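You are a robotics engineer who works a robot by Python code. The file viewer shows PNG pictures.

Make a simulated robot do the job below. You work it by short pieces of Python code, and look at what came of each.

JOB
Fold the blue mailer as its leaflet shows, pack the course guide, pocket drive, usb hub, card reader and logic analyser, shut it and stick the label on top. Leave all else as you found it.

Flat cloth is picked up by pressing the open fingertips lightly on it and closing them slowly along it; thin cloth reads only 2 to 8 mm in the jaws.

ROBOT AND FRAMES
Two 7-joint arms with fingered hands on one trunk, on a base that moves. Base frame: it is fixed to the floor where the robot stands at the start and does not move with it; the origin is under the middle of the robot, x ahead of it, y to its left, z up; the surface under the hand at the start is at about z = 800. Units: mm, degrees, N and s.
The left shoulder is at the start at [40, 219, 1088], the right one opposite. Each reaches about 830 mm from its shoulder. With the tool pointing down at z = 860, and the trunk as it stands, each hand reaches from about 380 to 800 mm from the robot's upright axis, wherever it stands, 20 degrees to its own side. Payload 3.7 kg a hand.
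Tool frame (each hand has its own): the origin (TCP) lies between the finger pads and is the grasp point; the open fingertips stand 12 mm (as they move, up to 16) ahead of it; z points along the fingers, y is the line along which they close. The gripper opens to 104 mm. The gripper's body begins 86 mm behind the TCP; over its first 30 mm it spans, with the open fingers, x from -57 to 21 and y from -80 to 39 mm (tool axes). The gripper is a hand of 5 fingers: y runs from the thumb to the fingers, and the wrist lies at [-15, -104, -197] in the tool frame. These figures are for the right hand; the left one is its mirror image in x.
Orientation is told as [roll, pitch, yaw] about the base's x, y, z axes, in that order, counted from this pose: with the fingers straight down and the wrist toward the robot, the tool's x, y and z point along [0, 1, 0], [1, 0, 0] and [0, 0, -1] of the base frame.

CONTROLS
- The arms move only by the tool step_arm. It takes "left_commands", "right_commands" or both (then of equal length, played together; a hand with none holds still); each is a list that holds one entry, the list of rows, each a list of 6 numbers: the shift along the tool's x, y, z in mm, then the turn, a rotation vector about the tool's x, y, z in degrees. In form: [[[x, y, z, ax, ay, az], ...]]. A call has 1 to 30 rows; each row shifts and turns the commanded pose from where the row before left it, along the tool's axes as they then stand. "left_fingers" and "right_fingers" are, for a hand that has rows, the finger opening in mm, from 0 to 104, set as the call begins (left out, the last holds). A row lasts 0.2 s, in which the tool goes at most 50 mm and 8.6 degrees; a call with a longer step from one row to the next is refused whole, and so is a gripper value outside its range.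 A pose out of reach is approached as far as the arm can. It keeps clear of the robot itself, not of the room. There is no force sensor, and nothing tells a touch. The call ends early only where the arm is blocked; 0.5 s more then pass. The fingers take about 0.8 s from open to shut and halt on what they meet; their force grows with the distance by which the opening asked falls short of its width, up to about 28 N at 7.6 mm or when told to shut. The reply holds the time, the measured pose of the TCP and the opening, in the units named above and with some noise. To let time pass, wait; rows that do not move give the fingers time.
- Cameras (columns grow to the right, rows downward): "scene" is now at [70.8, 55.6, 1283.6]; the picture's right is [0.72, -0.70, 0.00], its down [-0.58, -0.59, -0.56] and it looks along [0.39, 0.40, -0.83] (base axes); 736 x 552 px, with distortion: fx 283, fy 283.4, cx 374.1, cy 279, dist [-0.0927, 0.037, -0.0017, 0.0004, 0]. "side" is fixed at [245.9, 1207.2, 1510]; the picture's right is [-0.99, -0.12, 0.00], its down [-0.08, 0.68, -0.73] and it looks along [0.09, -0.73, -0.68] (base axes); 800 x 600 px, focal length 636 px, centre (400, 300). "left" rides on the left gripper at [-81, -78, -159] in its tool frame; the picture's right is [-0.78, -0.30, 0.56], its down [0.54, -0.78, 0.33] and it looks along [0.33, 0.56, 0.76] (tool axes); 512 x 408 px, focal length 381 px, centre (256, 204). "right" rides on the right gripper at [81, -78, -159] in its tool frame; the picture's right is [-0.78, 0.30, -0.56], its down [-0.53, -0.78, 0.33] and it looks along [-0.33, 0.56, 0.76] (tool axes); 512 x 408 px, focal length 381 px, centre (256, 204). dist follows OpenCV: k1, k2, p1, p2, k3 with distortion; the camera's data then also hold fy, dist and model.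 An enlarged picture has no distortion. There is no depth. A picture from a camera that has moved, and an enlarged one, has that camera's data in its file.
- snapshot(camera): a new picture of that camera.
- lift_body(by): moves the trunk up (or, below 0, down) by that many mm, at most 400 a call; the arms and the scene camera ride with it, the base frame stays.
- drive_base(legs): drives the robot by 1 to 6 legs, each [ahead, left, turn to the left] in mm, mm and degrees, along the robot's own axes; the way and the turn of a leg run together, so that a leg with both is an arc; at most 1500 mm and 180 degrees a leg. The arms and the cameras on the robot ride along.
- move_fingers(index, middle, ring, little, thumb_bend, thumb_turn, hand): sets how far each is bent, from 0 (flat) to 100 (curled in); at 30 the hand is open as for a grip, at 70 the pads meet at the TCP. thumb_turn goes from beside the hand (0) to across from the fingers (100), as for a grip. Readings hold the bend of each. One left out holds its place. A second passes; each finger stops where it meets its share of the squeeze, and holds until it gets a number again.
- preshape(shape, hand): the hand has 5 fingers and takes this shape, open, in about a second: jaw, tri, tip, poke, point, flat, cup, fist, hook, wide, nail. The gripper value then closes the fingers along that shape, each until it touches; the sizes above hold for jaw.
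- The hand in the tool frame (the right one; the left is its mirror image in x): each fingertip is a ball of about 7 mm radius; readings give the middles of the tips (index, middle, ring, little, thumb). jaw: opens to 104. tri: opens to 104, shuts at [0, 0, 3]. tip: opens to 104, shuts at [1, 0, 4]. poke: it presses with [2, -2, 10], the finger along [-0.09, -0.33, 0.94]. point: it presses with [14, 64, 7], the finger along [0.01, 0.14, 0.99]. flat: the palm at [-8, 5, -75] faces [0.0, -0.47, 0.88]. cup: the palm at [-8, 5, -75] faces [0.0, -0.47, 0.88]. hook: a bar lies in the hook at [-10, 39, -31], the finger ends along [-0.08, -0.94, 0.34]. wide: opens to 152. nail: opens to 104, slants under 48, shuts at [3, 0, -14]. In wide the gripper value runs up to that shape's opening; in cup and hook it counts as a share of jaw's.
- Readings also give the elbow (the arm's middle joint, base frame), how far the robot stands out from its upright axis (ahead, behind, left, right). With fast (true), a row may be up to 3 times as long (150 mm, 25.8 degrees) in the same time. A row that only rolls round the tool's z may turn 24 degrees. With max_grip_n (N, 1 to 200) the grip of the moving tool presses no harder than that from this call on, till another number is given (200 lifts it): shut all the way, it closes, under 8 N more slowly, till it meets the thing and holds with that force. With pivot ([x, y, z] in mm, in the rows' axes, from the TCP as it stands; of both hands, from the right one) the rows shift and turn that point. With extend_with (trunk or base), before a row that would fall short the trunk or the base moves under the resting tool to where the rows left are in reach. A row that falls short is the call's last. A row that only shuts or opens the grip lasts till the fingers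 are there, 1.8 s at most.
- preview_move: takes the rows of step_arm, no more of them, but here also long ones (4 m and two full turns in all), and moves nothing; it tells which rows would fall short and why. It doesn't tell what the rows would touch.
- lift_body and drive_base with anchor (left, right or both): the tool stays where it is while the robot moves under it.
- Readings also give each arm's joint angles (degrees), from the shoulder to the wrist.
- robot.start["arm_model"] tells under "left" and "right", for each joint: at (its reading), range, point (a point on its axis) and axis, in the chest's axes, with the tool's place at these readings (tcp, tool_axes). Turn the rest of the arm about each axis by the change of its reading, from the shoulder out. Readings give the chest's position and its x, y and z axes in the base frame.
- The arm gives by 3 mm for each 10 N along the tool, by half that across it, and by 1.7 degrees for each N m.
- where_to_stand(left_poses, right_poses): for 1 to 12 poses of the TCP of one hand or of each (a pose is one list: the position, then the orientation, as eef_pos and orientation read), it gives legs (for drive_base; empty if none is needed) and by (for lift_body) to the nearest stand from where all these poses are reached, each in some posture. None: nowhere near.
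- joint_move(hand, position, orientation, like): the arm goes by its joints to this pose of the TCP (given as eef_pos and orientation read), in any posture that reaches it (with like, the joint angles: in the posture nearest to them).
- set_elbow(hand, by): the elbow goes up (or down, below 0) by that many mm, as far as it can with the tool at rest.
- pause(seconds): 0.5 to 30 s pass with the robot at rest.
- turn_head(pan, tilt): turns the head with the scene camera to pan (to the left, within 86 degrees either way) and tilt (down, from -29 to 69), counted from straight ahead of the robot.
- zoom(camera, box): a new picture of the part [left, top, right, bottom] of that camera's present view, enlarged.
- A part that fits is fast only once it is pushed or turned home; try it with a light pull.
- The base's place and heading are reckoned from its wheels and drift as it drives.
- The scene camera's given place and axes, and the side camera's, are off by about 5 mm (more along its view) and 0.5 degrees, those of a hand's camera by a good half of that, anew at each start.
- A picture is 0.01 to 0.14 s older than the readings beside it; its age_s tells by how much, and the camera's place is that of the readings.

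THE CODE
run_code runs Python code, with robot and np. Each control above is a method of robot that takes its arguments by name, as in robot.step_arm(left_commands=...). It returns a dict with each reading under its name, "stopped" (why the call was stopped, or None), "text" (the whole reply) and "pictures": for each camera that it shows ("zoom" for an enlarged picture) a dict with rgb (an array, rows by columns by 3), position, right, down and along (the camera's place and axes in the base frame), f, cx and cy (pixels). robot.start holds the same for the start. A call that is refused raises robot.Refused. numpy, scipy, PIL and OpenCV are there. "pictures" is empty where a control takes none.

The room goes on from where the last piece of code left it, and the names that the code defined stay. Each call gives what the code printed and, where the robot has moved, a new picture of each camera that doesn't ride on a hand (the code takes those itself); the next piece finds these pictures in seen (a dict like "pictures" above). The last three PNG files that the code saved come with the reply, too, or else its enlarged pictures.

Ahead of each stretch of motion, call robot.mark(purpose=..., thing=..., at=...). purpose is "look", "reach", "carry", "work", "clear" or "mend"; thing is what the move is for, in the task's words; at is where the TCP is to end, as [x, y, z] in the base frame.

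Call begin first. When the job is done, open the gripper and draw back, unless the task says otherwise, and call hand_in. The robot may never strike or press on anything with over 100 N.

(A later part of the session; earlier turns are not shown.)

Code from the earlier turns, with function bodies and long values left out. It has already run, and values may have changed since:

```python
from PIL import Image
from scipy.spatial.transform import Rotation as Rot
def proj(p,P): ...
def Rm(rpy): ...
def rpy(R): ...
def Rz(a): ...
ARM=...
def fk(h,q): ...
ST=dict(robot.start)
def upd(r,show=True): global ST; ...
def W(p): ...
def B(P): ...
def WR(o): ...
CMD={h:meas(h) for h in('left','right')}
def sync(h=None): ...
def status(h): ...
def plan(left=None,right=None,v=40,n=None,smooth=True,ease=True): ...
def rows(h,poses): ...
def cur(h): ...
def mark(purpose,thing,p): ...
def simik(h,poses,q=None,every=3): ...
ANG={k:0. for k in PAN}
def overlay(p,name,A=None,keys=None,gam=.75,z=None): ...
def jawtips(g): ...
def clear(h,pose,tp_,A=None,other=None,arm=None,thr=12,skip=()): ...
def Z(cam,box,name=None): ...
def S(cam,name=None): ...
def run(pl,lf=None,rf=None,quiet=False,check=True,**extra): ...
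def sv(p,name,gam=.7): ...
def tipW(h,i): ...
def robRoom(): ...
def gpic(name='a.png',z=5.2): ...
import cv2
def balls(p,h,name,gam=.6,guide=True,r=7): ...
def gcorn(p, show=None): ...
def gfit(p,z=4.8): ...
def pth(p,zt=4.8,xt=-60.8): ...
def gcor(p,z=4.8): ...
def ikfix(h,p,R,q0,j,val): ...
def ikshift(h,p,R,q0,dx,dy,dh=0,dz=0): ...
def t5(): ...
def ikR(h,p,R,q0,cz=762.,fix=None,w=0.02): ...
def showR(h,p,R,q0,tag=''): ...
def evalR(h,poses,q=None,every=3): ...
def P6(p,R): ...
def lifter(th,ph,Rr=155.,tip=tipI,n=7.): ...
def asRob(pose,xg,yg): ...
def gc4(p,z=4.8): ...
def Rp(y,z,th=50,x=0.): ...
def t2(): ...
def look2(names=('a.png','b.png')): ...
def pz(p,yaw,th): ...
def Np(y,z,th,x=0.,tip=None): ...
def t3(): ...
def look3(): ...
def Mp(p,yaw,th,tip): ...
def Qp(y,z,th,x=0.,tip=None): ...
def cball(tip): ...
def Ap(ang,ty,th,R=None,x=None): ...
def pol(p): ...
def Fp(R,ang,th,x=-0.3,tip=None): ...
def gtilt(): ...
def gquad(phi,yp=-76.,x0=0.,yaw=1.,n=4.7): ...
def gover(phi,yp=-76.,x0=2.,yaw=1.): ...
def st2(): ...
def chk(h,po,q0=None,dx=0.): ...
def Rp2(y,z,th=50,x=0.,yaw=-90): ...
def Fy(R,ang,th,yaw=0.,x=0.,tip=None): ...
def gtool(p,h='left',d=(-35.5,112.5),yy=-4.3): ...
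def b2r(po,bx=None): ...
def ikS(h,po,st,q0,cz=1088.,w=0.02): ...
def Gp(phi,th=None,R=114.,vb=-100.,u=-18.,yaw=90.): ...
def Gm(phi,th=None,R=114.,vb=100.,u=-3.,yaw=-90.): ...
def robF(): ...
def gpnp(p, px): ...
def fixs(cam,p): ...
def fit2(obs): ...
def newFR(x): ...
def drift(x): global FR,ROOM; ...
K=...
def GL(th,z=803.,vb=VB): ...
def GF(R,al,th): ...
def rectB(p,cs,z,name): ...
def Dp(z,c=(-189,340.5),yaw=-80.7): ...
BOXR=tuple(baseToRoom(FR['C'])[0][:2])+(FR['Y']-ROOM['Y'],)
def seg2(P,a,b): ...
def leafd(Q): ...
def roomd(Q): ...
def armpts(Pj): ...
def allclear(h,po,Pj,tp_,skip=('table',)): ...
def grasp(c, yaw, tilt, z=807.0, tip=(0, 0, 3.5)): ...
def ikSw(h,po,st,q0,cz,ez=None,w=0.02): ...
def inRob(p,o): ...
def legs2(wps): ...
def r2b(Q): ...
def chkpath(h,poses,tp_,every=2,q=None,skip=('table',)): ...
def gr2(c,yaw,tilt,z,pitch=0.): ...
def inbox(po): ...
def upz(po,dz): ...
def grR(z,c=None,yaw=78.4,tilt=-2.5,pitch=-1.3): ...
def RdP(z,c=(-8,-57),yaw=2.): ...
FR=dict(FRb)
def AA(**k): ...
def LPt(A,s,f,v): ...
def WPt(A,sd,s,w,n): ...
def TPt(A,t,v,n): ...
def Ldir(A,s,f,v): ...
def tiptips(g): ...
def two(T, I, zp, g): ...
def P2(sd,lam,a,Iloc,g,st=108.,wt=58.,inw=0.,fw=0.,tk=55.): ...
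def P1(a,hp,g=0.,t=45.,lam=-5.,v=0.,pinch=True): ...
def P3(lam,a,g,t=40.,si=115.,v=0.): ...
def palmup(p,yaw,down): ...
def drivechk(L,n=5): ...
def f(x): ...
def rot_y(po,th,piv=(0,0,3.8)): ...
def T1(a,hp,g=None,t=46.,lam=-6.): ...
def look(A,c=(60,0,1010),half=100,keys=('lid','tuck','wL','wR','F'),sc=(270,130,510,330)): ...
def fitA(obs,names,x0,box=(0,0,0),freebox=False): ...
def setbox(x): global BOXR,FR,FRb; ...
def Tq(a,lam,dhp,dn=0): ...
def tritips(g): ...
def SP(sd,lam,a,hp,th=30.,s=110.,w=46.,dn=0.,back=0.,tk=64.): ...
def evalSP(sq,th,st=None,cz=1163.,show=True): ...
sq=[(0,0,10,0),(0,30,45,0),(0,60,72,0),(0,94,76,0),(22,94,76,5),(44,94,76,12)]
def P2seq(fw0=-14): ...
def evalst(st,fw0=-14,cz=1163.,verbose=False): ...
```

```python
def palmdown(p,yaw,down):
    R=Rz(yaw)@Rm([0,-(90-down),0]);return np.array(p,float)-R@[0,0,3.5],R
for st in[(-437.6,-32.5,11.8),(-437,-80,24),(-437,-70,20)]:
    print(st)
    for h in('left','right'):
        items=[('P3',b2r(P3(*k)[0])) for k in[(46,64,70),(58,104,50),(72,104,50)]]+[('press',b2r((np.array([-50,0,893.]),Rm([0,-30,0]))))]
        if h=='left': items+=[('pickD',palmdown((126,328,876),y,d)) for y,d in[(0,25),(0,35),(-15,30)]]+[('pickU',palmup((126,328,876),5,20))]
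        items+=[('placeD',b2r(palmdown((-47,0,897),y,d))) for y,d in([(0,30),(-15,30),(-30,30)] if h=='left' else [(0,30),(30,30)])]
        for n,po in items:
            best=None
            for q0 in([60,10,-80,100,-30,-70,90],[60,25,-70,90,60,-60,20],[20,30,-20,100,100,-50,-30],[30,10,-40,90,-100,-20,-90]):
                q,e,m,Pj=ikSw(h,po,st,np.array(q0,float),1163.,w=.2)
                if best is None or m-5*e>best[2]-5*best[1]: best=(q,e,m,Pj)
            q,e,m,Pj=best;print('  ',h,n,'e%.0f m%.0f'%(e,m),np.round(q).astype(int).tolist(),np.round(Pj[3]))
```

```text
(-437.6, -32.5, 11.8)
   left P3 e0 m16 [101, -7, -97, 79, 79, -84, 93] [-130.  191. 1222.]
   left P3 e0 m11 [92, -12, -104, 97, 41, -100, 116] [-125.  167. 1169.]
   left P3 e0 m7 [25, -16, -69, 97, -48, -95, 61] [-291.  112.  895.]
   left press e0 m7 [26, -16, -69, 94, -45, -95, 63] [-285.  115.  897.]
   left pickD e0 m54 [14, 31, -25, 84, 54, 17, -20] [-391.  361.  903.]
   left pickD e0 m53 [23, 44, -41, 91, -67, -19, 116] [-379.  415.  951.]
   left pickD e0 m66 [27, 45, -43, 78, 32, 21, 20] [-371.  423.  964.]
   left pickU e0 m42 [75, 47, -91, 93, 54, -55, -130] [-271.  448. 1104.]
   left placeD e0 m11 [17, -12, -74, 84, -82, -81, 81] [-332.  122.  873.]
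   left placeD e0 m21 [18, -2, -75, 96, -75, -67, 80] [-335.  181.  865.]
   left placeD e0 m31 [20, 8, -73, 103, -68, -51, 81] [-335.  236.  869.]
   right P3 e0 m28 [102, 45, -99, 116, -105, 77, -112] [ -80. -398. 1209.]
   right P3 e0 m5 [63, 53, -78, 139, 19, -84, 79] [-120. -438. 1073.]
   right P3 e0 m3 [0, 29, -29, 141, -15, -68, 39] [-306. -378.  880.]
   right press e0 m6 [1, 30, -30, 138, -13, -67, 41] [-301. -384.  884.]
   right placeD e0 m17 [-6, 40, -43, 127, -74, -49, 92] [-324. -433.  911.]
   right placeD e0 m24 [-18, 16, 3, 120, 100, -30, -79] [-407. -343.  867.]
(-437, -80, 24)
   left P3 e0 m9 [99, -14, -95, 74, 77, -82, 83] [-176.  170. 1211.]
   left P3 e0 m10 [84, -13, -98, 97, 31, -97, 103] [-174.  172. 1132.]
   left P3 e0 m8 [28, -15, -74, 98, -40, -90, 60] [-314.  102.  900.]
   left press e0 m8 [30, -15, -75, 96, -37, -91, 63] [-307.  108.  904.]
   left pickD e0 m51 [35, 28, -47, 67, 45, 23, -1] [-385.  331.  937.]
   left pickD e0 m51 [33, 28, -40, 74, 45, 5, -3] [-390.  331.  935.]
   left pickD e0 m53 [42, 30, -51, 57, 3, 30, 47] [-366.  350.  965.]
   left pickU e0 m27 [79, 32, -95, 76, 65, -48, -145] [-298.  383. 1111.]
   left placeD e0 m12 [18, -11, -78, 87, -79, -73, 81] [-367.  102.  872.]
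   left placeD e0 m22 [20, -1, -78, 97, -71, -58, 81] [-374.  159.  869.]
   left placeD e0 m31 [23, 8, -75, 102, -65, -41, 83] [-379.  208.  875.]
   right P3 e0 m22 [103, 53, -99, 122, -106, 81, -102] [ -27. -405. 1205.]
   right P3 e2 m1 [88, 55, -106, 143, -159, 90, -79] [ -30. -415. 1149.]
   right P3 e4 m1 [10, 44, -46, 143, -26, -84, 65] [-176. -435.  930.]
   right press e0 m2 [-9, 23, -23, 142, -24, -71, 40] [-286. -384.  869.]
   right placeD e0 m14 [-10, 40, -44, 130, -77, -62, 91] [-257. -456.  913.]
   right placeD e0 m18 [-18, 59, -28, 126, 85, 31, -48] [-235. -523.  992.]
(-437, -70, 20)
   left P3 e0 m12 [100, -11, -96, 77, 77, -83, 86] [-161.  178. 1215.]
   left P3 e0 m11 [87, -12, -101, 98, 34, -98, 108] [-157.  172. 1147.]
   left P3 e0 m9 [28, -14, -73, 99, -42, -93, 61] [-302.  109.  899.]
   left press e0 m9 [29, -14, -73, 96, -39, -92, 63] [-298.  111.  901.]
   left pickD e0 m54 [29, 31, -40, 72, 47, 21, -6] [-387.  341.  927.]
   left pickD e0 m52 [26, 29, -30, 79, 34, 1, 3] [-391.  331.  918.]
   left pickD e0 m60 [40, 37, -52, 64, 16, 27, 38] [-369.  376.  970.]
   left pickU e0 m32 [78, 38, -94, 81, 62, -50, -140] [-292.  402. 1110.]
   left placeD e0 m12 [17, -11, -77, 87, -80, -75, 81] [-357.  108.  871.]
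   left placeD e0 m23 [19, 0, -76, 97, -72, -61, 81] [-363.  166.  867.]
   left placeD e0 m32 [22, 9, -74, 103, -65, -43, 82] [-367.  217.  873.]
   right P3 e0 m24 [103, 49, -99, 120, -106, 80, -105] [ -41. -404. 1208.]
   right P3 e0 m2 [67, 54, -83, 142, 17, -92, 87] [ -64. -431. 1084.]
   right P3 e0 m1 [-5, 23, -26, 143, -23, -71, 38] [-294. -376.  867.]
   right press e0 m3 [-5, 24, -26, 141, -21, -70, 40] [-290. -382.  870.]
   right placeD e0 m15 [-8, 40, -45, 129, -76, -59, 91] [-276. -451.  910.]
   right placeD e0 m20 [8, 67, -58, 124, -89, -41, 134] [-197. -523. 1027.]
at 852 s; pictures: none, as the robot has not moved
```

```python
setbox([-0.3,-0.6,0.5])
ANG.update(lid=0.,tuck=64.,wL=1.,wR=7.)
def Wg(sd,T,I,g,fw,inw=0.,a=None,lam=0.):
    a=ANG['w'+sd] if a is None else a;A=AA(lid=lam,**{'w'+sd:a});sg=1 if sd=='L' else -1
    Tp=WPt(A,sd,*T);Ip=WPt(A,sd,*I);zp=Ldir(A,-1,np.tan(np.radians(fw)),-sg*np.tan(np.radians(inw)))
    p,R=two(Tp,Ip,zp,np.linalg.norm(Ip-Tp)-14.6);return (p,R),A,np.linalg.norm(Ip-Tp)-14.6
for sd,h in(('R','right'),('L','left')):
  for fw in(-18,-24,-30):
    for T,I in[((108,58,-8.5),(138,10,8.5)),((108,56,-13.5),(138,11,13.5)),((105,66,-14),(138,13,14))]:
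        po,A,g=Wg(sd,T,I,0,fw);(c,hd)=robRoom();q,e,m,Pj=ikSw(h,b2r(po),(c[0],c[1],hd),np.array([66,39,-34,39,122,-102,-114.]),1163.,w=.2)
        print(sd,fw,T,'g%.0f e%.0f m%.0f'%(g,e,m),np.round(q).astype(int).tolist(),clear(h,po,tiptips(g),A,thr=6,skip=('table','floor')))
```

```text
box in room [ 60.7 -75.5  17.4]
R -18 (108, 58, -8.5) g45 e0 m11 [71, 37, -41, 34, 122, -104, -107] {'wR:thumb': -1, 'wR:indextip': 0, 'wR:thumbtip': 0, 'wR:index': 3, 'lid:indextip': 5}
R -18 (108, 56, -13.5) g46 e13 m1 [86, 29, -94, 10, 158, -114, -126] {'wR:thumbtip': 5, 'wR:thumb': 6, 'wR:indextip': 6}
R -18 (105, 66, -14) g54 e7 m1 [84, 29, -74, 9, 141, -114, -124] {'wR:thumbtip': 5, 'wR:thumb': 6}
R -24 (108, 58, -8.5) g45 e0 m18 [63, 41, -33, 46, 121, -97, -106] {'wR:thumb': -2, 'wR:indextip': 0, 'wR:thumbtip': 0, 'wR:index': 4, 'lid:indextip': 5}
R -24 (108, 56, -13.5) g46 e1 m1 [81, 30, -51, 12, 124, -114, -125] {'wR:thumb': 5, 'wR:indextip': 5, 'wR:thumbtip': 5}
R -24 (105, 66, -14) g54 e0 m5 [75, 35, -43, 25, 121, -110, -118] {'wR:thumb': 5, 'wR:thumbtip': 5, 'wR:indextip': 6}
R -30 (108, 58, -8.5) g45 e0 m23 [54, 42, -23, 56, 119, -92, -106] {'wR:thumb': -3, 'wR:indextip': 0, 'wR:thumbtip': 0, 'lid:indextip': 5, 'wR:index': 5}
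R -30 (108, 56, -13.5) g46 e0 m9 [69, 37, -37, 34, 123, -106, -119] {'wR:thumb': 4, 'wR:indextip': 5, 'wR:thumbtip': 5}
R -30 (105, 66, -14) g54 e0 m13 [66, 40, -35, 40, 123, -102, -116] {'wR:thumb': 5, 'wR:thumbtip': 5, 'wR:indextip': 6}
L -18 (108, 58, -8.5) g45 e0 m47 [55, 24, -37, 80, 104, -68, -72] {'wL:thumb': -1, 'wL:indextip': 0, 'wL:thumbtip': 0, 'wL:index': 3, 'lid:indextip': 5}
L -18 (108, 56, -13.5) g46 e0 m35 [62, 20, -42, 65, 113, -80, -84] {'wL:thumbtip': 5, 'wL:thumb': 6, 'wL:indextip': 6}
L -18 (105, 66, -14) g54 e0 m38 [61, 22, -41, 70, 111, -77, -81] {'wL:thumbtip': 5, 'wL:thumb': 6}
L -24 (108, 58, -8.5) g45 e0 m49 [50, 26, -35, 87, 99, -63, -72] {'wL:thumb': -2, 'wL:indextip': 0, 'wL:thumbtip': 0, 'wL:index': 4, 'lid:indextip': 5}
L -24 (108, 56, -13.5) g46 e0 m40 [57, 22, -38, 73, 109, -75, -84] {'wL:thumb': 5, 'wL:indextip': 5, 'wL:thumbtip': 5}
L -24 (105, 66, -14) g54 e0 m43 [55, 24, -37, 78, 107, -72, -81] {'wL:thumb': 5, 'wL:thumbtip': 5, 'wL:indextip': 6}
L -30 (108, 58, -8.5) g45 e0 m50 [46, 27, -33, 93, 94, -57, -73] {'wL:thumb': -3, 'wL:indextip': 0, 'wL:thumbtip': 0, 'lid:indextip': 5, 'wL:index': 5}
L -30 (108, 56, -13.5) g46 e0 m46 [51, 23, -33, 81, 105, -69, -86] {'wL:thumb': 4, 'wL:indextip': 5, 'wL:thumbtip': 5}
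L -30 (105, 66, -14) g54 e0 m48 [50, 25, -33, 85, 102, -66, -83] {'wL:thumb': 5, 'wL:thumbtip': 5, 'wL:indextip': 6}
at 852 s; pictures: none, as the robot has not moved
```

```python
def offs(po,d,sd): return po[0]+np.array(d,float)*[1,1 if sd=='L' else -1,1],po[1]
def PAp(sd,fw=-30): return Wg(sd,(105,66,-15),(138,13,14),0,fw)[0]
H0={sd:offs(PAp(sd,-46),(-45,32,58),sd) for sd in'LR'};H1={sd:offs(PAp(sd,-35),(-1,6,36),sd) for sd in'LR'};PA={sd:PAp(sd) for sd in'LR'}
pc,Rc_=cur('left')
wl=[(pc+[1,0,32],Rc_),(pc+[-30,4,56],Rc_),(np.array([-45,70,1072.]),Rm([-8,-68,-35])),(np.array([-25,160,1072.]),Rot.from_matrix([Rm([-8,-68,-35]),H0['L'][1]]).mean(weights=[.35,.65]).as_matrix()),H0['L']]
wr=[(np.array([-60,-235,1055.]),Rot.from_matrix([cur('right')[1],H0['R'][1]]).mean().as_matrix()),H0['R']]
print(cur('right')[0],rpy(cur('right')[1]),rpy(H0['R'][1]),H0['R'][0])
pl=plan(left=wl,right=wr,v=40);n=len(pl['left']);print(n)
for i in range(n):
    o={h:(B(pl[h][i][0]),Rz(-FR['Y'])@pl[h][i][1]) for h in pl}
    print(i,o['left'][0].round(),clear('left',o['left'],jawtips(50),AA(tuck=64 if i>2 else 100),thr=15,skip=('table','floor')),clear('right',o['right'],tiptips(55),AA(),thr=15,skip=('table','floor')))
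print('open tip',clear('left',H0['L'],tiptips(104),AA(),thr=25),clear('left',H0['L'],jawtips(104),AA(),thr=25))
sav=dict(CMD)
for h in pl: CMD[h]=pl[h][-1]
pl2=plan(left=[H1['L'],PA['L']],right=[H1['R'],PA['R']],v=25);CMD.update(sav)
for i in range(len(pl2['left'])):
    o={h:(B(pl2[h][i][0]),Rz(-FR['Y'])@pl2[h][i][1]) for h in pl2}
    print(i,o['left'][0].round(),clear('left',o['left'],tiptips(55),AA(),thr=10,skip=('table','floor')),clear('right',o['right'],tiptips(55),AA(),thr=10,skip=('table','floor')))
pv=robot.preview_move(**{h+'_commands':[rows(h,(pl[h]+pl2[h])[:30])] for h in pl});print(pv['text'][:900])
chkpath('right',pl['right']+pl2['right'],tiptips(55),every=3)
```

```text
[-274.8 -235.3  993.6] [ 0.2  0.2 39.5] [-54.  -28.7 111.6] [  30.6 -187.4 1060. ]
16
0 [  38.    1. 1019.] {'tuck:middletip': 10, 'tuck:ringtip': 10, 'tuck:littletip': 11, 'tuck:indextip': 12} {}
1 [  32.    1. 1047.] {'tuck:thumbtip': 4, 'tuck:thumb': 5} {}
2 [   2.    8. 1062.] {'tuck:thumbtip': 7, 'tuck:thumb': 11} {}
3 [ -20.   28. 1067.] {} {}
4 [ -37.   51. 1071.] {} {}
5 [ -45.   70. 1072.] {} {}
6 [ -46.   84. 1072.] {} {}
7 [ -45.   99. 1072.] {} {}
8 [ -42.  115. 1072.] {} {}
9 [ -38.  130. 1072.] {} {}
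10 [ -32.  146. 1072.] {} {}
11 [ -25.  160. 1072.] {} {}
12 [ -11.  172. 1070.] {} {}
13 [  10.  181. 1065.] {} {}
14 [  27.  186. 1062.] {} {}
15 [  35.  188. 1060.] {} {}
open tip {} {}
0 [  45.  182. 1059.] {} {}
1 [  63.  172. 1055.] {} {}
2 [  75.  165. 1046.] {} {}
3 [  80.  161. 1035.] {'wL:thumbtip': 9} {'wR:thumbtip': 9}
4 [  81.  157. 1012.] {'wL:indextip': 5, 'wL:thumb': 7, 'wL:thumbtip': 7} {'wR:indextip': 5, 'wR:thumb': 7, 'wR:thumbtip': 7}
5 [  81.  156. 1003.] {'wL:thumb': 6, 'wL:indextip': 6, 'wL:thumbtip': 6, 'wL:index': 10} {'wR:thumb': 6, 'wR:indextip': 6, 'wR:thumbtip': 6}
every row is in reach
left fingertips at the last pose, as now bent (base frame): [[486.0, 192.0, 1003.0], [500.0, 190.0, 1012.0], [513.0, 195.0, 1024.0], [516.0, 207.0, 1041.0], [490.0, 215.0, 994.0]]
right fingertips at the last pose, as now bent (base frame): [[603.0, -42.0, 1022.0], [615.0, -34.0, 1030.0], [626.0, -29.0, 1041.0], [639.0, -34.0, 1057.0], [673.0, -93.0, 979.0]]
0 [-119. -380.  998.] e0 [79, 124, -78, 128, 124, -61, -49] elb [-451. -543. 1197.] {'hand-boxwalls': 196, 'hand-lid': 293, 'arm-table': 296}
3 [ -34. -359. 1026.] e0 [93, 109, -84, 116, 125, -64, -55] elb [-372. -560. 1160.] {'hand-boxwalls': 174, 'hand-lid': 224, 'arm-table': 296}
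6 [  50. -331. 1051.] e0 [94, 95, -87, 101, 138, -60, -76] elb [-296. -556. 1163.] {'hand-lid': 145, 'hand-boxwalls': 188, 'arm-table': 295}
9 [ 100. -299. 1057.] e0 [75, 86, -72, 90, 152, -61, -101] elb [-244. -542. 1157.] {'hand-lid': 98, 'hand-boxwalls': 191, 'hand-back': 262}
12 [ 135. -267. 1059.] e0 [39, 60, -13, 77, 132, -81, -105] elb [-182. -486. 1049.] {'hand-lid': 68, 'arm-table': 181, 'hand-boxwalls': 183}
15 [ 146. -245. 1060.] e0 [42, 45, -1, 69, 121, -95, -111] elb [-144. -429. 1011.] {'hand-lid': 37, 'arm-table': 143, 'hand-boxwalls': 174}
18 [ 178. -212. 1046.] e0 [58, 41, -17, 52, 117, -100, -111] elb [ -97. -397. 1052.] {'hand-lid': -1, 'hand-back': 150, 'hand-boxwalls': 151}
21 [ 180. -201. 1003.] e0 [65, 38, -29, 39, 117, -105, -116] elb [ -78. -375. 1070.] {'hand-lid': -7, 'hand-boxwalls': 108, 'hand-back': 123}
at 852 s; pictures: scene, side
```

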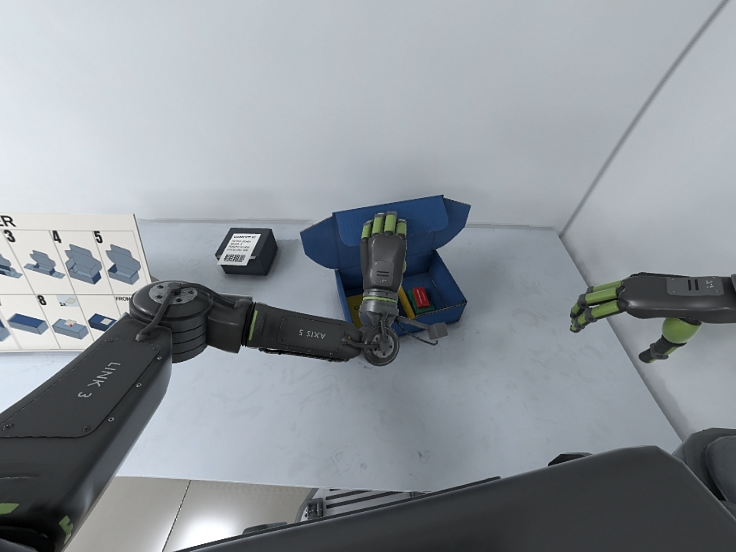

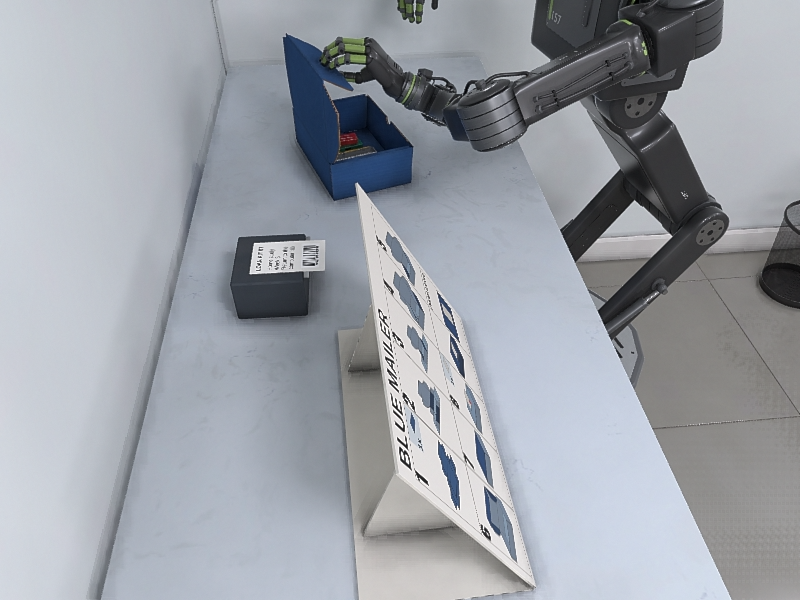

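```python
wl[0]=(pc+[1,0,22],Rc_);wl[1]=(pc+[-32,4,44],Rc_)
pl=plan(left=wl,right=wr,v=38)
for i in range(5):
    o=(B(pl['left'][i][0]),Rz(-FR['Y'])@pl['left'][i][1]);print(i,o[0].round(),clear('left',o,jawtips(72),AA(tuck=64 if i>0 else 100),thr=15,skip=('table','floor')))
chkpath('left',pl['left']+pl2['left'],jawtips(72),every=4)
mark('reach','blue mailer wings',H0['L'][0])
run(pl,lf=72)
for h in('left','right'): upd(robot.preshape(shape='tip',hand=h));print(h,ST[h+'_fingertips'],ST[h+'_finger_gap'])
zs,zc=look(AA(),half=110,sc=(250,130,530,340))
```

```text
0 [  38.    1. 1019.] {}
1 [  23.    1. 1041.] {'tuck:little': 11, 'tuck:indextip': 11, 'tuck:index': 11, 'tuck:middletip': 13, 'tuck:littletip': 13, 'tuck:middle': 15}
2 [  -5.   12. 1054.] {}
3 [ -25.   33. 1063.] {}
4 [ -40.   55. 1070.] {}
0 [  97.  -63. 1019.] e0 [56, 6, -94, 93, -64, -76, 105] elb [-189.  255.  986.] {'hand-lid': 23, 'hand-boxwalls': 38, 'arm-boxwalls': 42}
4 [   6.  -35. 1070.] e0 [38, 21, -71, 127, -49, -54, 77] elb [-272.  319.  933.] {'arm-table': 65, 'hand-lid': 94, 'hand-boxwalls': 136}
8 [ -14.   23. 1072.] e0 [46, 44, -66, 134, -27, -29, 67] elb [-308.  426. 1007.] {'hand-lid': 100, 'arm-table': 139, 'hand-boxwalls': 144}
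12 [  -1.   86. 1070.] e0 [69, 60, -78, 125, -15, 1, 56] elb [-333.  479. 1107.] {'hand-lid': 70, 'hand-boxwalls': 167, 'hand-leaflet': 206}
16 [  49.  112. 1059.] e0 [80, 55, -85, 108, -26, 20, 64] elb [-301.  469. 1134.] {'hand-lid': 23, 'hand-leaflet': 145, 'arm-leaflet': 149}
20 [  91.   99. 1012.] e0 [78, 41, -82, 85, -33, 42, 76] elb [-238.  425. 1116.] {'hand-lid': -4, 'hand-leaflet': 96, 'arm-leaflet': 101}
21 [  91.   97. 1003.] e0 [76, 40, -80, 84, -35, 44, 77] elb [-236.  421. 1109.] {'hand-lid': -7, 'hand-leaflet': 94, 'arm-leaflet': 98}
left: tcp[  35.1  185.7 1061.8] rpy[  54.4  -28.8 -117.5] d(meas-cmd)[ 0.2 -2.2  1.9] dang[ 0.   0.2 -0. ] gap 73.5 q[ 117.   49. -132.  113. -121.  -24.  169.] elbow[-177.  612. 1247.]
   index [  15.3  149.2 1076.8] mid [  27.6  150.2 1088.2] thumb [  54.9  218.  1038.6] | tool [-6.0, 43.6, 3.4] [-0.2, -44.3, 3.4]
right: tcp[  30.1 -186.3 1060.2] rpy[-54.3 -28.9 111.4] d(meas-cmd)[-0.6  1.1  0.2] dang[ 0.3 -0.2 -0.4] gap 82.6 q[  64.   68.  -60.   70.  162.  -78. -132.] elbow[-345. -331. 1114.]
   index [  13.9 -143.9 1077.1] mid [  25.2 -147.4 1088.9] thumb [  46.8 -224.  1034.3] | tool [5.6, 47.9, 4.5] [1.2, -48.6, 3.1]
left [[-0.5, 57.3, 3.3], [9.1, -3.6, -43.1], [24.3, -7.4, -52.5], [35.4, -8.4, -57.8], [0.3, -59.4, 2.4]] 97.2
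right [[0.0, 59.4, 2.4], [-9.2, -2.8, -45.8], [-25.3, -7.0, -51.0], [-37.2, -9.1, -56.3], [0.3, -58.6, 1.2]] 90.2
at 858 s; pictures: scene, side, a.png, b.png
```

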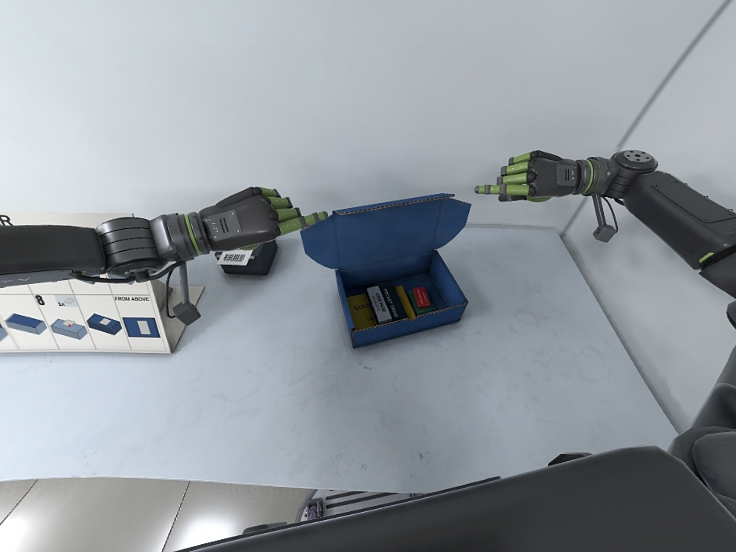

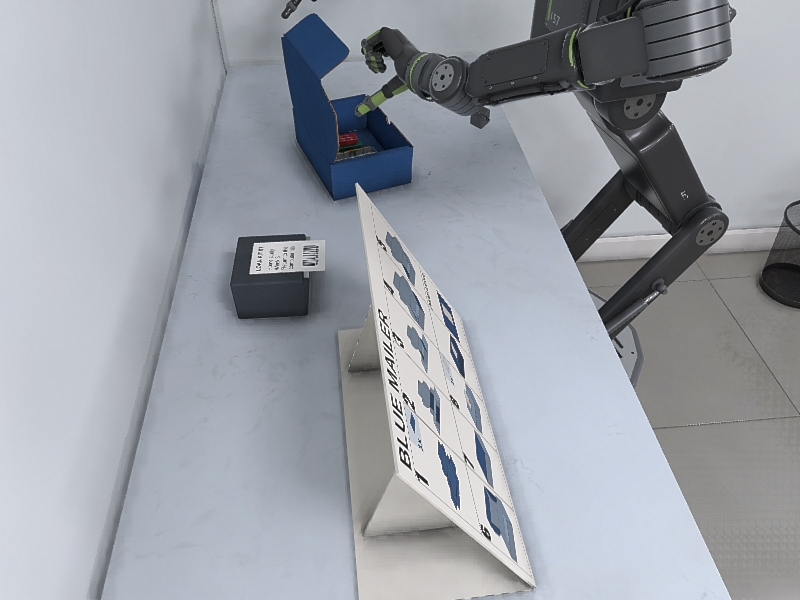

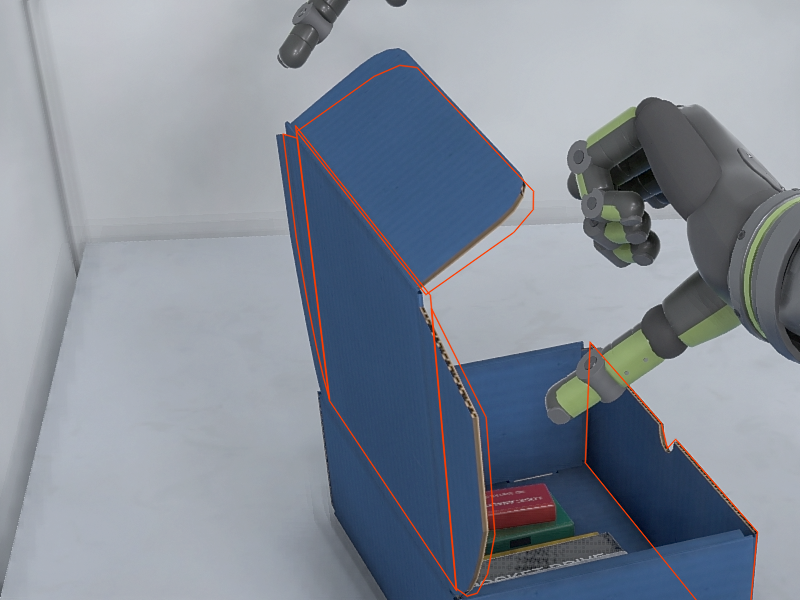

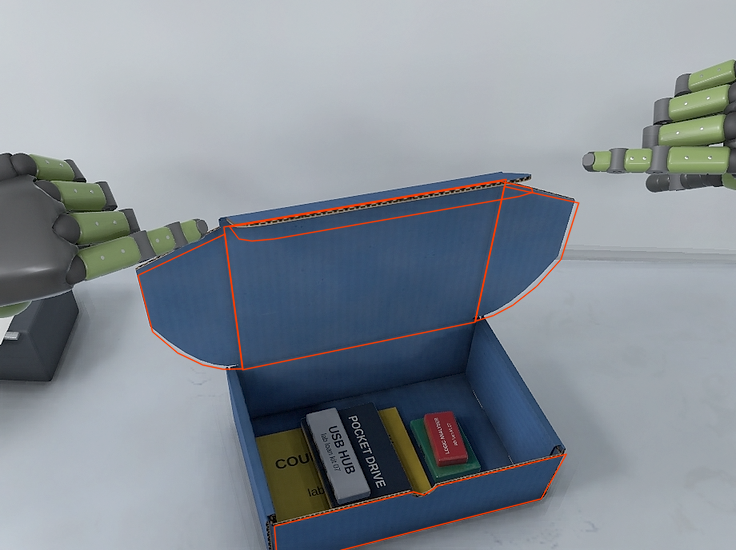

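```python
z1=Z('scene',[325,245,485,365]);sv(z1,'a1.png')
x=fitA([(zs,(523,183),('tuck',381,103,801.5)),(zs,(396,48),('tuck',381,-103,800)),(zs,(476,417),('wL',287,184)),(zs,(278,135),('wR',310,-114.5,800)),(zc,(137,269),('wL',287,184)),(zc,(574,203),('wR',287,-184)),(zc,(558,258),('wR',227,-184)),(zc,(151,325),('wL',227,184)),(zc,(530,177),('tuck',381,-103)),(zc,(226,370),K['tBL']),(zc,(484,318),K['tBR']),(zs,(319,392),K['tBR']),(zs,(334,511),(82.8,-128,800)),(zc,(544,498),K['bFR']),(zc,(466,374),K['iBR'])],['lid','tuck','wL','wR'],[0,58,0,8],freebox=True)
ANG.update(lid=-1.,tuck=57.)
def P2list(sd,lam=-1.):
    sq=[(lam,2,('w',138,10),46,dict(fw=-30)),(lam,25,('w',138,10),46,dict(fw=-20)),(lam,48,('w',138,11),46,dict(inw=15,fw=-6)),(lam,50,(160,15,12),52,dict(inw=25)),(lam,60,(155,-6,13),58,dict(inw=30)),(lam,75,(145,-12,2),60,dict(inw=35)),(lam,96,(135,-9,-12),60,dict(inw=35)),(22,96,(135,-9,-12),60,dict(inw=35,fw=12)),(44,94,(130,-9,-12),60,dict(inw=35,fw=24))]
    return [P2(sd,l,a,I,g,tk=57,**kw)[0] for l,a,I,g,kw in sq]
for h,sd in(('left','L'),('right','R')):
    ps=[H1[sd],PA[sd]]+P2list(sd)
    pv=robot.preview_move(**{h+'_commands':[rows(h,[(W(p),WR(R)) for p,R in ps])]});print(h,pv['text'][:600]);print({k:pv[k] for k in pv if k not in('text','pictures')})
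    pl_=plan(**{h:ps},v=40);simik(h,pl_[h],every=3)
```

```text
['lid', 'tuck', 'wL', 'wR'] [-0.1 56.5 -3.6  7.7 -0.1  0.5  0.3] res [ 0.2  4.9 -5.8 -0.2 -1.1  1.5  7.3  2.5 -1.3  0.8  2.1 -1.5  0.7 -0.2 -0.8  1.4  0.2  0.1  0.1  0.2  1.2 -2.  -1.1 -0.9 -1.   1.8  1.8  2.3 -0.4 -1. ]
left left hand would fall short: row 1, 2, 3, 4 (row 1: joint 3, 7 at its end (1 is at the shoulder); short by 36.0 mm and 9.0 degrees; another posture of the arm reaches the last pose; with extend_with the robot looks for a place from which the rows are in reach)
left fingertips at the last pose, as now bent (base frame): [[454.0, 116.0, 998.0], [385.0, 140.0, 967.0], [382.0, 157.0, 965.0], [379.0, 170.0, 964.0], [394.0, 113.0, 899.0]]
{'stopped': None, 'left hand would fall short': 'row 1, 2, 3, 4 (row 1: joint 3, 7 at its end (1 is at the shoulder); short by 36.0 mm and 9.0 degrees; another posture of the arm reaches the last pose; with extend_with the robot looks for a place from which the rows are in reach)', 'left fingertips at the last pose, as now bent (base frame)': [[454.0, 116.0, 998.0], [385.0, 140.0, 967.0], [382.0, 157.0, 965.0], [379.0, 170.0, 964.0], [394.0, 113.0, 899.0]]}
0 tcp [  48.  180. 1059.] err 1 m 1 [ 123.   41. -143.  108. -116.  -33.  171.] elb [-163.  578. 1286.] wr [  -9.  386. 1126.]
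3 tcp [  81.  155. 1003.] err 136 m 1 [ 122.   21. -146.   90. -117.  -51.  171.] elb [-124.  477. 1307.] wr [  54.  313. 1140.]
6 tcp [  74.  147. 1005.] err 41 m 1 [ 122.   26. -146.  102.  -95.  -29.  171.] elb [-130.  505. 1302.] wr [  10.  328. 1114.]
9 tcp [  62.  140. 1005.] err 0 m 26 [ 107.   39. -121.  106.  -19.   -3.  111.] elb [-131.  562. 1230.] wr [ -11.  318. 1119.]
12 tcp [  57.  141. 1010.] err 0 m 38 [  87.   46. -101.  106.    1.   -1.   91.] elb [-145.  594. 1149.] wr [ -11.  340. 1088.]
15 tcp [  58.  144. 1015.] err 0 m 35 [ 63.  48. -76. 109.   5.  -5.  82.] elb [-172.  602. 1064.] wr [ -30.  346. 1055.]
18 tcp [  63.  139. 1011.] err 0 m 28 [ 61.  44. -70. 116.  19. -33.  80.] elb [-163.  584. 1052.] wr [ -58.  312. 1084.]
21 tcp [  53.  108. 1000.] err 0 m 28 [ 57.  34. -65. 116.  20. -51.  82.] elb [-148.  539. 1022.] wr [ -76.  264. 1095.]
24 tcp [  5. 112. 979.] err 0 m 20 [ 33.  34. -58. 124. -15. -39.  80.] elb [-225.  548.  941.] wr [-141.  277. 1015.]
27 tcp [-20. 113. 950.] err 0 m 24 [ 14.  29. -48. 120. -40. -18.  79.] elb [-305.  535.  891.] wr [-162.  285.  950.]
right every row is in reach
right fingertips at the last pose, as now bent (base frame): [[552.0, -53.0, 1001.0], [537.0, -124.0, 969.0], [550.0, -136.0, 966.0], [560.0, -145.0, 966.0], [518.0, -103.0, 899.0]]
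{'stopped': None, 'every row is in reach': '', 'right fingertips at the last pose, as now bent (base frame)': [[552.0, -53.0, 1001.0], [537.0, -124.0, 969.0], [550.0, -136.0, 966.0], [560.0, -145.0, 966.0], [518.0, -103.0, 899.0]]}
0 tcp [  45. -181. 1059.] err 0 m 25 [  52.   56.  -29.   65.  139.  -86. -118.] elb [-308. -306. 1061.] wr [ -32. -379. 1127.]
3 tcp [  79. -153. 1003.] err 0 m 13 [  63.   39.  -27.   43.  118. -102. -113.] elb [-227. -248. 1061.] wr [  45. -351. 1101.]
6 tcp [  69. -146. 1005.] err 0 m 31 [ 48.  45. -18.  69. 113. -84. -85.] elb [-278. -270. 1023.] wr [  -5. -327. 1114.]
9 tcp [  59. -138. 1005.] err 0 m 33 [ 47.  46. -18.  73. 110. -82. -62.] elb [-284. -273. 1022.] wr [ -11. -317. 1121.]
12 tcp [  57. -143. 1014.] err 0 m 28 [ 43.  39.  -5.  63. 116. -87. -62.] elb [-276. -248.  992.] wr [ -11. -350. 1067.]
15 tcp [  60. -144. 1014.] err 0 m 38 [ 34.  37.   4.  75. 108. -77. -45.] elb [-301. -239.  962.] wr [ -43. -336. 1063.]
18 tcp [  61. -131. 1007.] err 0 m 46 [ 32.  41.  -2.  87.  95. -69. -17.] elb [-318. -256.  969.] wr [ -57. -299. 1096.]
21 tcp [  36. -110.  995.] err 0 m 44 [ 19.  42.   3. 100.  93. -58. -14.] elb [-366. -255.  945.] wr [-101. -269. 1071.]
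24 tcp [  -8. -112.  966.] err 0 m 43 [  5.  26.  20. 101. 105. -64. -48.] elb [-409. -181.  882.] wr [-153. -281.  984.]
26 tcp [ -20. -113.  950.] err 0 m 43 [  4.  20.  25.  98. 108. -70. -60.] elb [-411. -152.  868.] wr [-162. -285.  950.]
at 862 s; pictures: scene, side, a1.png
```

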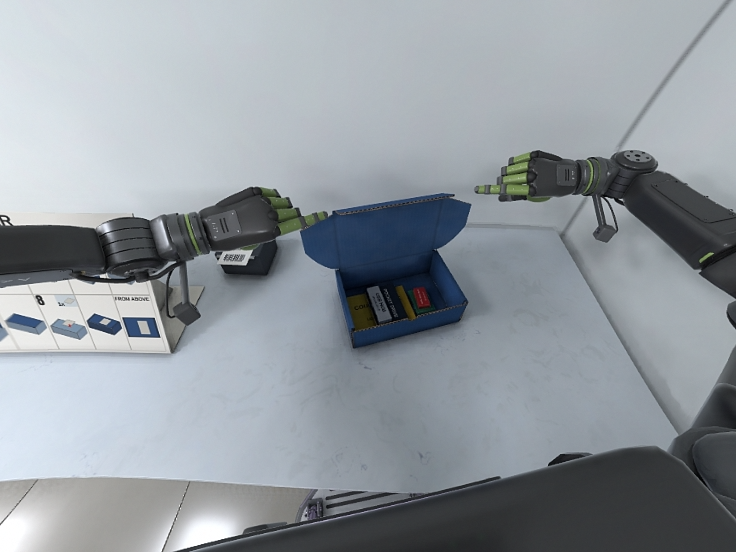

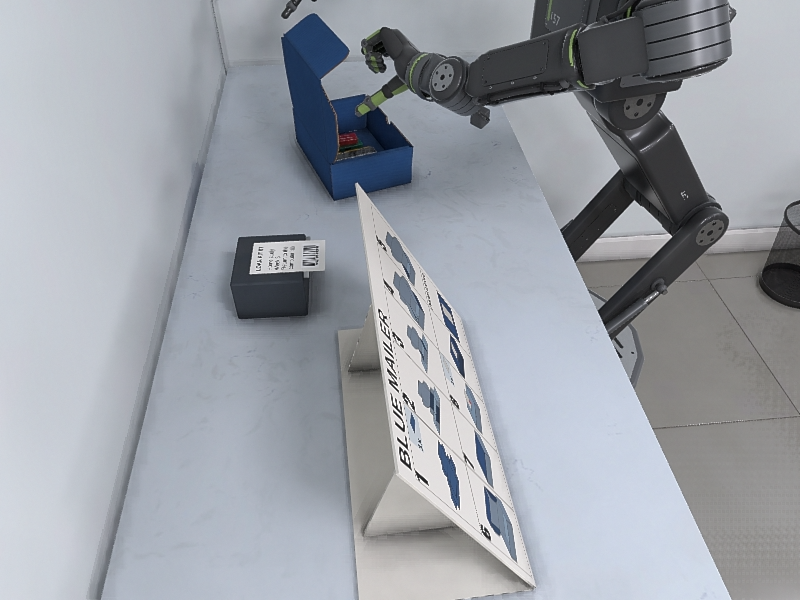

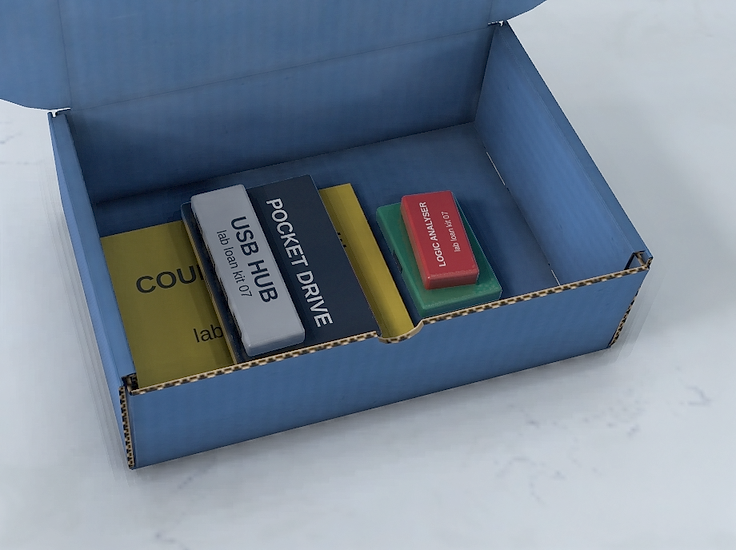

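```python
(c,hd)=robRoom();st=(c[0],c[1],hd);q=np.array(ST['left_joint angles'],float);print(q,ST['left_elbow'],ST['chest position'])
po=b2r(cur('left'));QS={}
for ez in range(1240,950,-20):
    q,e,m,Pj=ikSw('left',po,st,q,ST['chest position'][2],ez=ez,w=.001);QS[ez]=q
    A_,r_=armpts(Pj);print(ez,'e%.0f m%.0f'%(e,m),np.round(q).astype(int).tolist(),np.round(Pj[3]),{k:round((d-r_).min()) for k,d in roomd(A_).items() if (d-r_).min()<150})
pl_=plan(left=[H1['L'],PA['L']]+P2list('L'),v=40);simik('left',pl_['left'],QS[1020],every=3)
```

```text
[ 116.7   49.2 -132.4  113.2 -121.4  -24.3  169.4] [38.6, 470.8, 1247.2] [5.1, -35.8, 1162.6]
1240 e0 m1 [115, 50, -132, 112, -124, -25, 171] [-293.  456. 1245.] {}
1220 e0 m1 [115, 50, -131, 112, -124, -25, 171] [-293.  456. 1245.] {}
1200 e0 m1 [115, 50, -131, 112, -124, -24, 171] [-294.  457. 1244.] {}
1180 e1 m1 [115, 50, -131, 112, -125, -24, 171] [-294.  457. 1243.] {}
1160 e1 m1 [115, 50, -131, 112, -125, -24, 171] [-294.  457. 1242.] {}
1140 e1 m1 [114, 50, -130, 112, -125, -24, 171] [-294.  458. 1241.] {}
1120 e1 m1 [114, 50, -130, 112, -125, -24, 171] [-294.  458. 1241.] {}
1100 e1 m1 [114, 50, -130, 112, -125, -24, 171] [-295.  458. 1240.] {}
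1080 e2 m1 [114, 51, -130, 112, -125, -24, 171] [-295.  459. 1239.] {}
1060 e2 m1 [114, 51, -129, 112, -125, -23, 171] [-295.  459. 1238.] {}
1040 e2 m1 [113, 51, -129, 112, -125, -23, 171] [-295.  459. 1237.] {}
1020 e2 m1 [113, 51, -129, 112, -125, -23, 171] [-295.  460. 1237.] {}
1000 e2 m1 [113, 51, -129, 113, -126, -23, 171] [-295.  460. 1236.] {}
980 e3 m1 [113, 51, -128, 113, -126, -23, 171] [-296.  460. 1235.] {}
960 e3 m1 [113, 51, -128, 113, -126, -23, 171] [-296.  461. 1234.] {}
0 tcp [  48.  180. 1059.] err 1 m 1 [ 123.   41. -143.  108. -116.  -33.  171.] elb [-163.  578. 1286.] wr [  -9.  386. 1126.]
3 tcp [  81.  155. 1003.] err 136 m 1 [ 122.   21. -146.   90. -117.  -51.  171.] elb [-124.  477. 1307.] wr [  54.  313. 1140.]
6 tcp [  74.  147. 1005.] err 41 m 1 [ 122.   26. -146.  102.  -95.  -29.  171.] elb [-130.  505. 1302.] wr [  10.  328. 1114.]
9 tcp [  62.  140. 1005.] err 0 m 26 [ 107.   39. -121.  106.  -19.   -3.  111.] elb [-131.  562. 1230.] wr [ -11.  318. 1119.]
12 tcp [  57.  141. 1010.] err 0 m 38 [  87.   46. -101.  106.    1.   -1.   91.] elb [-145.  594. 1149.] wr [ -11.  340. 1088.]
15 tcp [  58.  144. 1015.] err 0 m 35 [ 63.  48. -76. 109.   5.  -5.  82.] elb [-172.  602. 1064.] wr [ -30.  346. 1055.]
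18 tcp [  63.  139. 1011.] err 0 m 28 [ 61.  44. -70. 116.  19. -33.  80.] elb [-163.  584. 1052.] wr [ -58.  312. 1084.]
21 tcp [  53.  108. 1000.] err 0 m 28 [ 57.  34. -65. 116.  20. -51.  82.] elb [-148.  539. 1022.] wr [ -76.  264. 1095.]
24 tcp [  5. 112. 979.] err 0 m 20 [ 33.  34. -58. 124. -15. -39.  80.] elb [-225.  548.  941.] wr [-141.  277. 1015.]
27 tcp [-20. 113. 950.] err 0 m 24 [ 14.  29. -48. 120. -40. -18.  79.] elb [-305.  535.  891.] wr [-162.  285.  950.]
at 862 s; pictures: none, as the robot has not moved
```

```python
cz=ST['chest position'][2];q0=np.array(ST['left_joint angles'],float)
def fkroom(h,q):
    a,b,Pj,_=fk(h,q);Rr=Rz(st[2]);t=np.array([st[0],st[1],0])
    return Rr@(a+[0,0,cz])+t,Rr@b,(Pj+[0,0,cz])@Rr.T+t
def r2bp(p,R): return r2b(p),Rz(-BOXR[2])@R
for name,tgt in(('H0',H0['L']),('H1',H1['L'])):
  for ez in(1150,1100,1050):
    q1,e,m,Pj=ikSw('left',b2r(tgt),st,np.array([80,50,-85,100,-28,25,68.]),cz,ez=ez,w=.01);print(name,ez,'e%.0f m%.0f'%(e,m),np.round(q1))
    worst={};dev=[]
    for s_ in np.linspace(0,1,13):
        p,R,Pj=fkroom('left',q0+(q1-q0)*s_);pb=r2bp(p,R);dev.append((pb[0]-H0['L'][0]).round().astype(int).tolist())
        cl=clear('left',pb,tiptips(104),AA(),thr=40,skip=('table','floor'))
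        for k,v in cl.items(): worst[k]=min(v,worst.get(k,99))
    print('   ',dev[::2],dict(sorted(worst.items(),key=lambda t:t[1])[:4]))
```

```text
H0 1150 e0 m32 [ 86.  57. -93. 112. -10.  16.  48.]
    [[-5, -4, 3], [27, 1, 5], [44, 10, -4], [46, 15, -18], [35, 14, -26], [18, 8, -22], [0, 0, 0]] {'tuck:indextip': 26, 'tuck:index': 33, 'wL:indextip': 33, 'lid:indextip': 36}
H0 1100 e0 m32 [ 69.  56. -72. 112. -44.  21.  77.]
    [[-5, -4, 3], [17, -11, 6], [31, -12, 2], [35, -10, -6], [29, -7, -12], [16, -5, -11], [0, 0, 0]] {'tuck:indextip': 13, 'tuck:index': 18, 'wL:thumbtip': 40}
H0 1050 e0 m32 [ 54.  51. -52. 112. -64.  29.  92.]
    [[-5, -4, 3], [11, -24, 6], [20, -34, 4], [23, -35, 1], [20, -30, -3], [12, -18, -4], [0, 0, 0]] {'tuck:indextip': 4, 'tuck:index': 6, 'wL:thumbtip': 22, 'wL:thumb': 27}
H1 1150 e0 m53 [ 87.  44. -92.  91. -22.  34.  68.]
    [[-5, -4, 3], [47, 3, -2], [79, 13, -17], [89, 16, -36], [82, 8, -49], [64, -8, -46], [45, -26, -22]] {'wL:indextip': -2, 'tuck:indextip': -1, 'wL:index': 3, 'lid:indextip': 4}
H1 1100 e0 m53 [ 73.  43. -72.  91. -43.  40.  83.]
    [[-5, -4, 3], [42, -8, 2], [72, -7, -8], [84, -8, -23], [80, -13, -35], [65, -21, -36], [45, -26, -22]] {'tuck:indextip': -4, 'lid:indextip': -1, 'tuck:index': 2, 'lid:index': 4}
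H1 1050 e0 m53 [ 61.  38. -53.  91. -61.  49.  93.]
    [[-5, -4, 3], [37, -21, 5], [64, -31, -1], [76, -36, -10], [74, -38, -20], [62, -36, -25], [45, -26, -22]] {'tuck:indextip': -1, 'tuck:index': 1, 'lid:indextip': 11, 'lid:index': 13}
at 862 s; pictures: none, as the robot has not moved
```

```python
tg=offs(H0['L'],(0,10,8),'L')
q1,e,m,Pj=ikSw('left',b2r(tg),st,np.array([86,57,-93,112,-10,16,48.]),cz,ez=1140,w=.01);print(np.round(q1),e)
worst={}
for s_ in np.linspace(0,1,13):
    p,R,Pj=fkroom('left',q0+(q1-q0)*s_)
    for k,v in clear('left',r2bp(p,R),tiptips(104),AA(),thr=60,skip=('table','floor')).items(): worst[k]=min(v,worst.get(k,99))
print(dict(sorted(worst.items(),key=lambda t:t[1])[:4]))
if min(worst.values())>=25:
    mark('mend','left wrist posture for the blue mailer wings',tg[0])
    r=upd(robot.joint_move(hand='left',position=[float(x) for x in W(tg[0])],orientation=[float(x) for x in rpy(WR(tg[1]))],like=[float(x) for x in q1]));print(r.get('stopped'))
    sync('left');status('left');print(tg[0])
    ps=[H1['L'],PA['L']]+P2list('L')
    print(robot.preview_move(left_commands=[rows('left',[(W(p),WR(R)) for p,R in ps])])['text'][:400])
    pl_=plan(left=ps,v=45);print(len(pl_['left']));print(robot.preview_move(left_commands=[rows('left',pl_['left'][:30])])['text'][:400])
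```

```text
[ 82.  59. -87. 112. -21.  18.  58.] 8.492238808577144e-06
{'tuck:indextip': 30, 'tuck:index': 36, 'lid:indextip': 42, 'wL:indextip': 42}
None
left: tcp[  35.8  197.9 1067.6] rpy[  54.6  -28.7 -117.6] d(meas-cmd)[0. 0. 0.] dang[-0. -0. -0.] gap 97.2 q[ 81.  59. -86. 113. -24.  18.  61.] elbow[-193.  647. 1140.]
   index [  14.1  151.3 1093.1] mid [  16.3  231.6 1095.8] thumb [  61.6  242.6 1038.1] | tool [-0.5, 57.3, 3.3] [0.3, -59.4, 2.4]
[  34.9  197.9 1067.9]
every row is in reach
left fingertips at the last pose, as now bent (base frame): [[455.0, 117.0, 998.0], [385.0, 140.0, 967.0], [382.0, 158.0, 965.0], [379.0, 170.0, 964.0], [395.0, 113.0, 899.0]]
25
every row is in reach
left fingertips at the last pose, as now bent (base frame): [[454.0, 117.0, 998.0], [385.0, 140.0, 967.0], [382.0, 158.0, 965.0], [379.0, 170.0, 964.0], [394.0, 113.0, 898.0]]
at 865 s; pictures: scene, side
```

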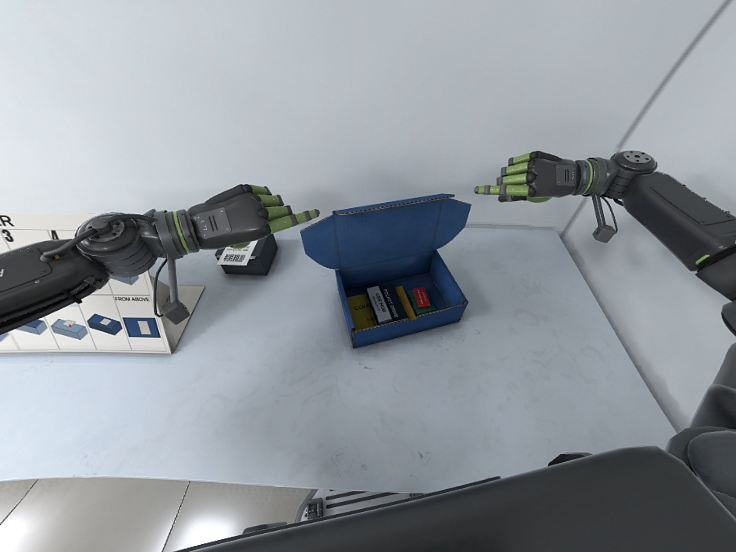

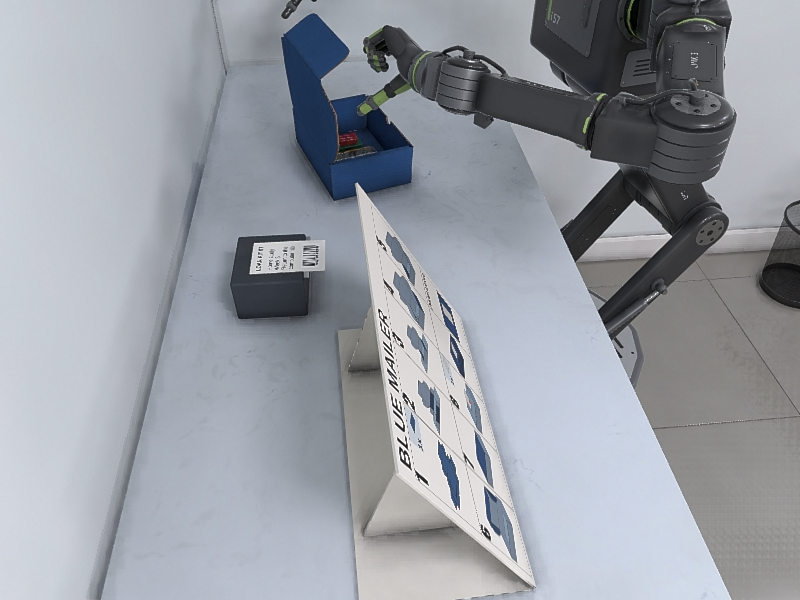

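```python
ANG.update(lid=-0.5,tuck=57.,wL=-1.,wR=7.)
pL=S('left');pR=S('right')
def big(p,name,A=None,keys=('lid','tuck','wL','wR'),k=1.6,hand=None):
    im=overlay(p,None,A or AA(),keys=list(keys))
    if hand:
        for i in(0,4):
            c=tipW(hand,i);u,v=proj(p,c)[0];d=(c-np.array(p['position']))@np.array(p['along'])
            cv2.circle(im,(int(round(u)),int(round(v))),int(round(7*p['f']/d)),(0,255,255),1)
    Image.fromarray(im).resize((int(im.shape[1]*k),int(im.shape[0]*k)),Image.LANCZOS).save(name)
big(pL,'l.png',hand='left');big(pR,'r.png',hand='right')
```

```text
at 867 s; pictures: l.png, r.png
```

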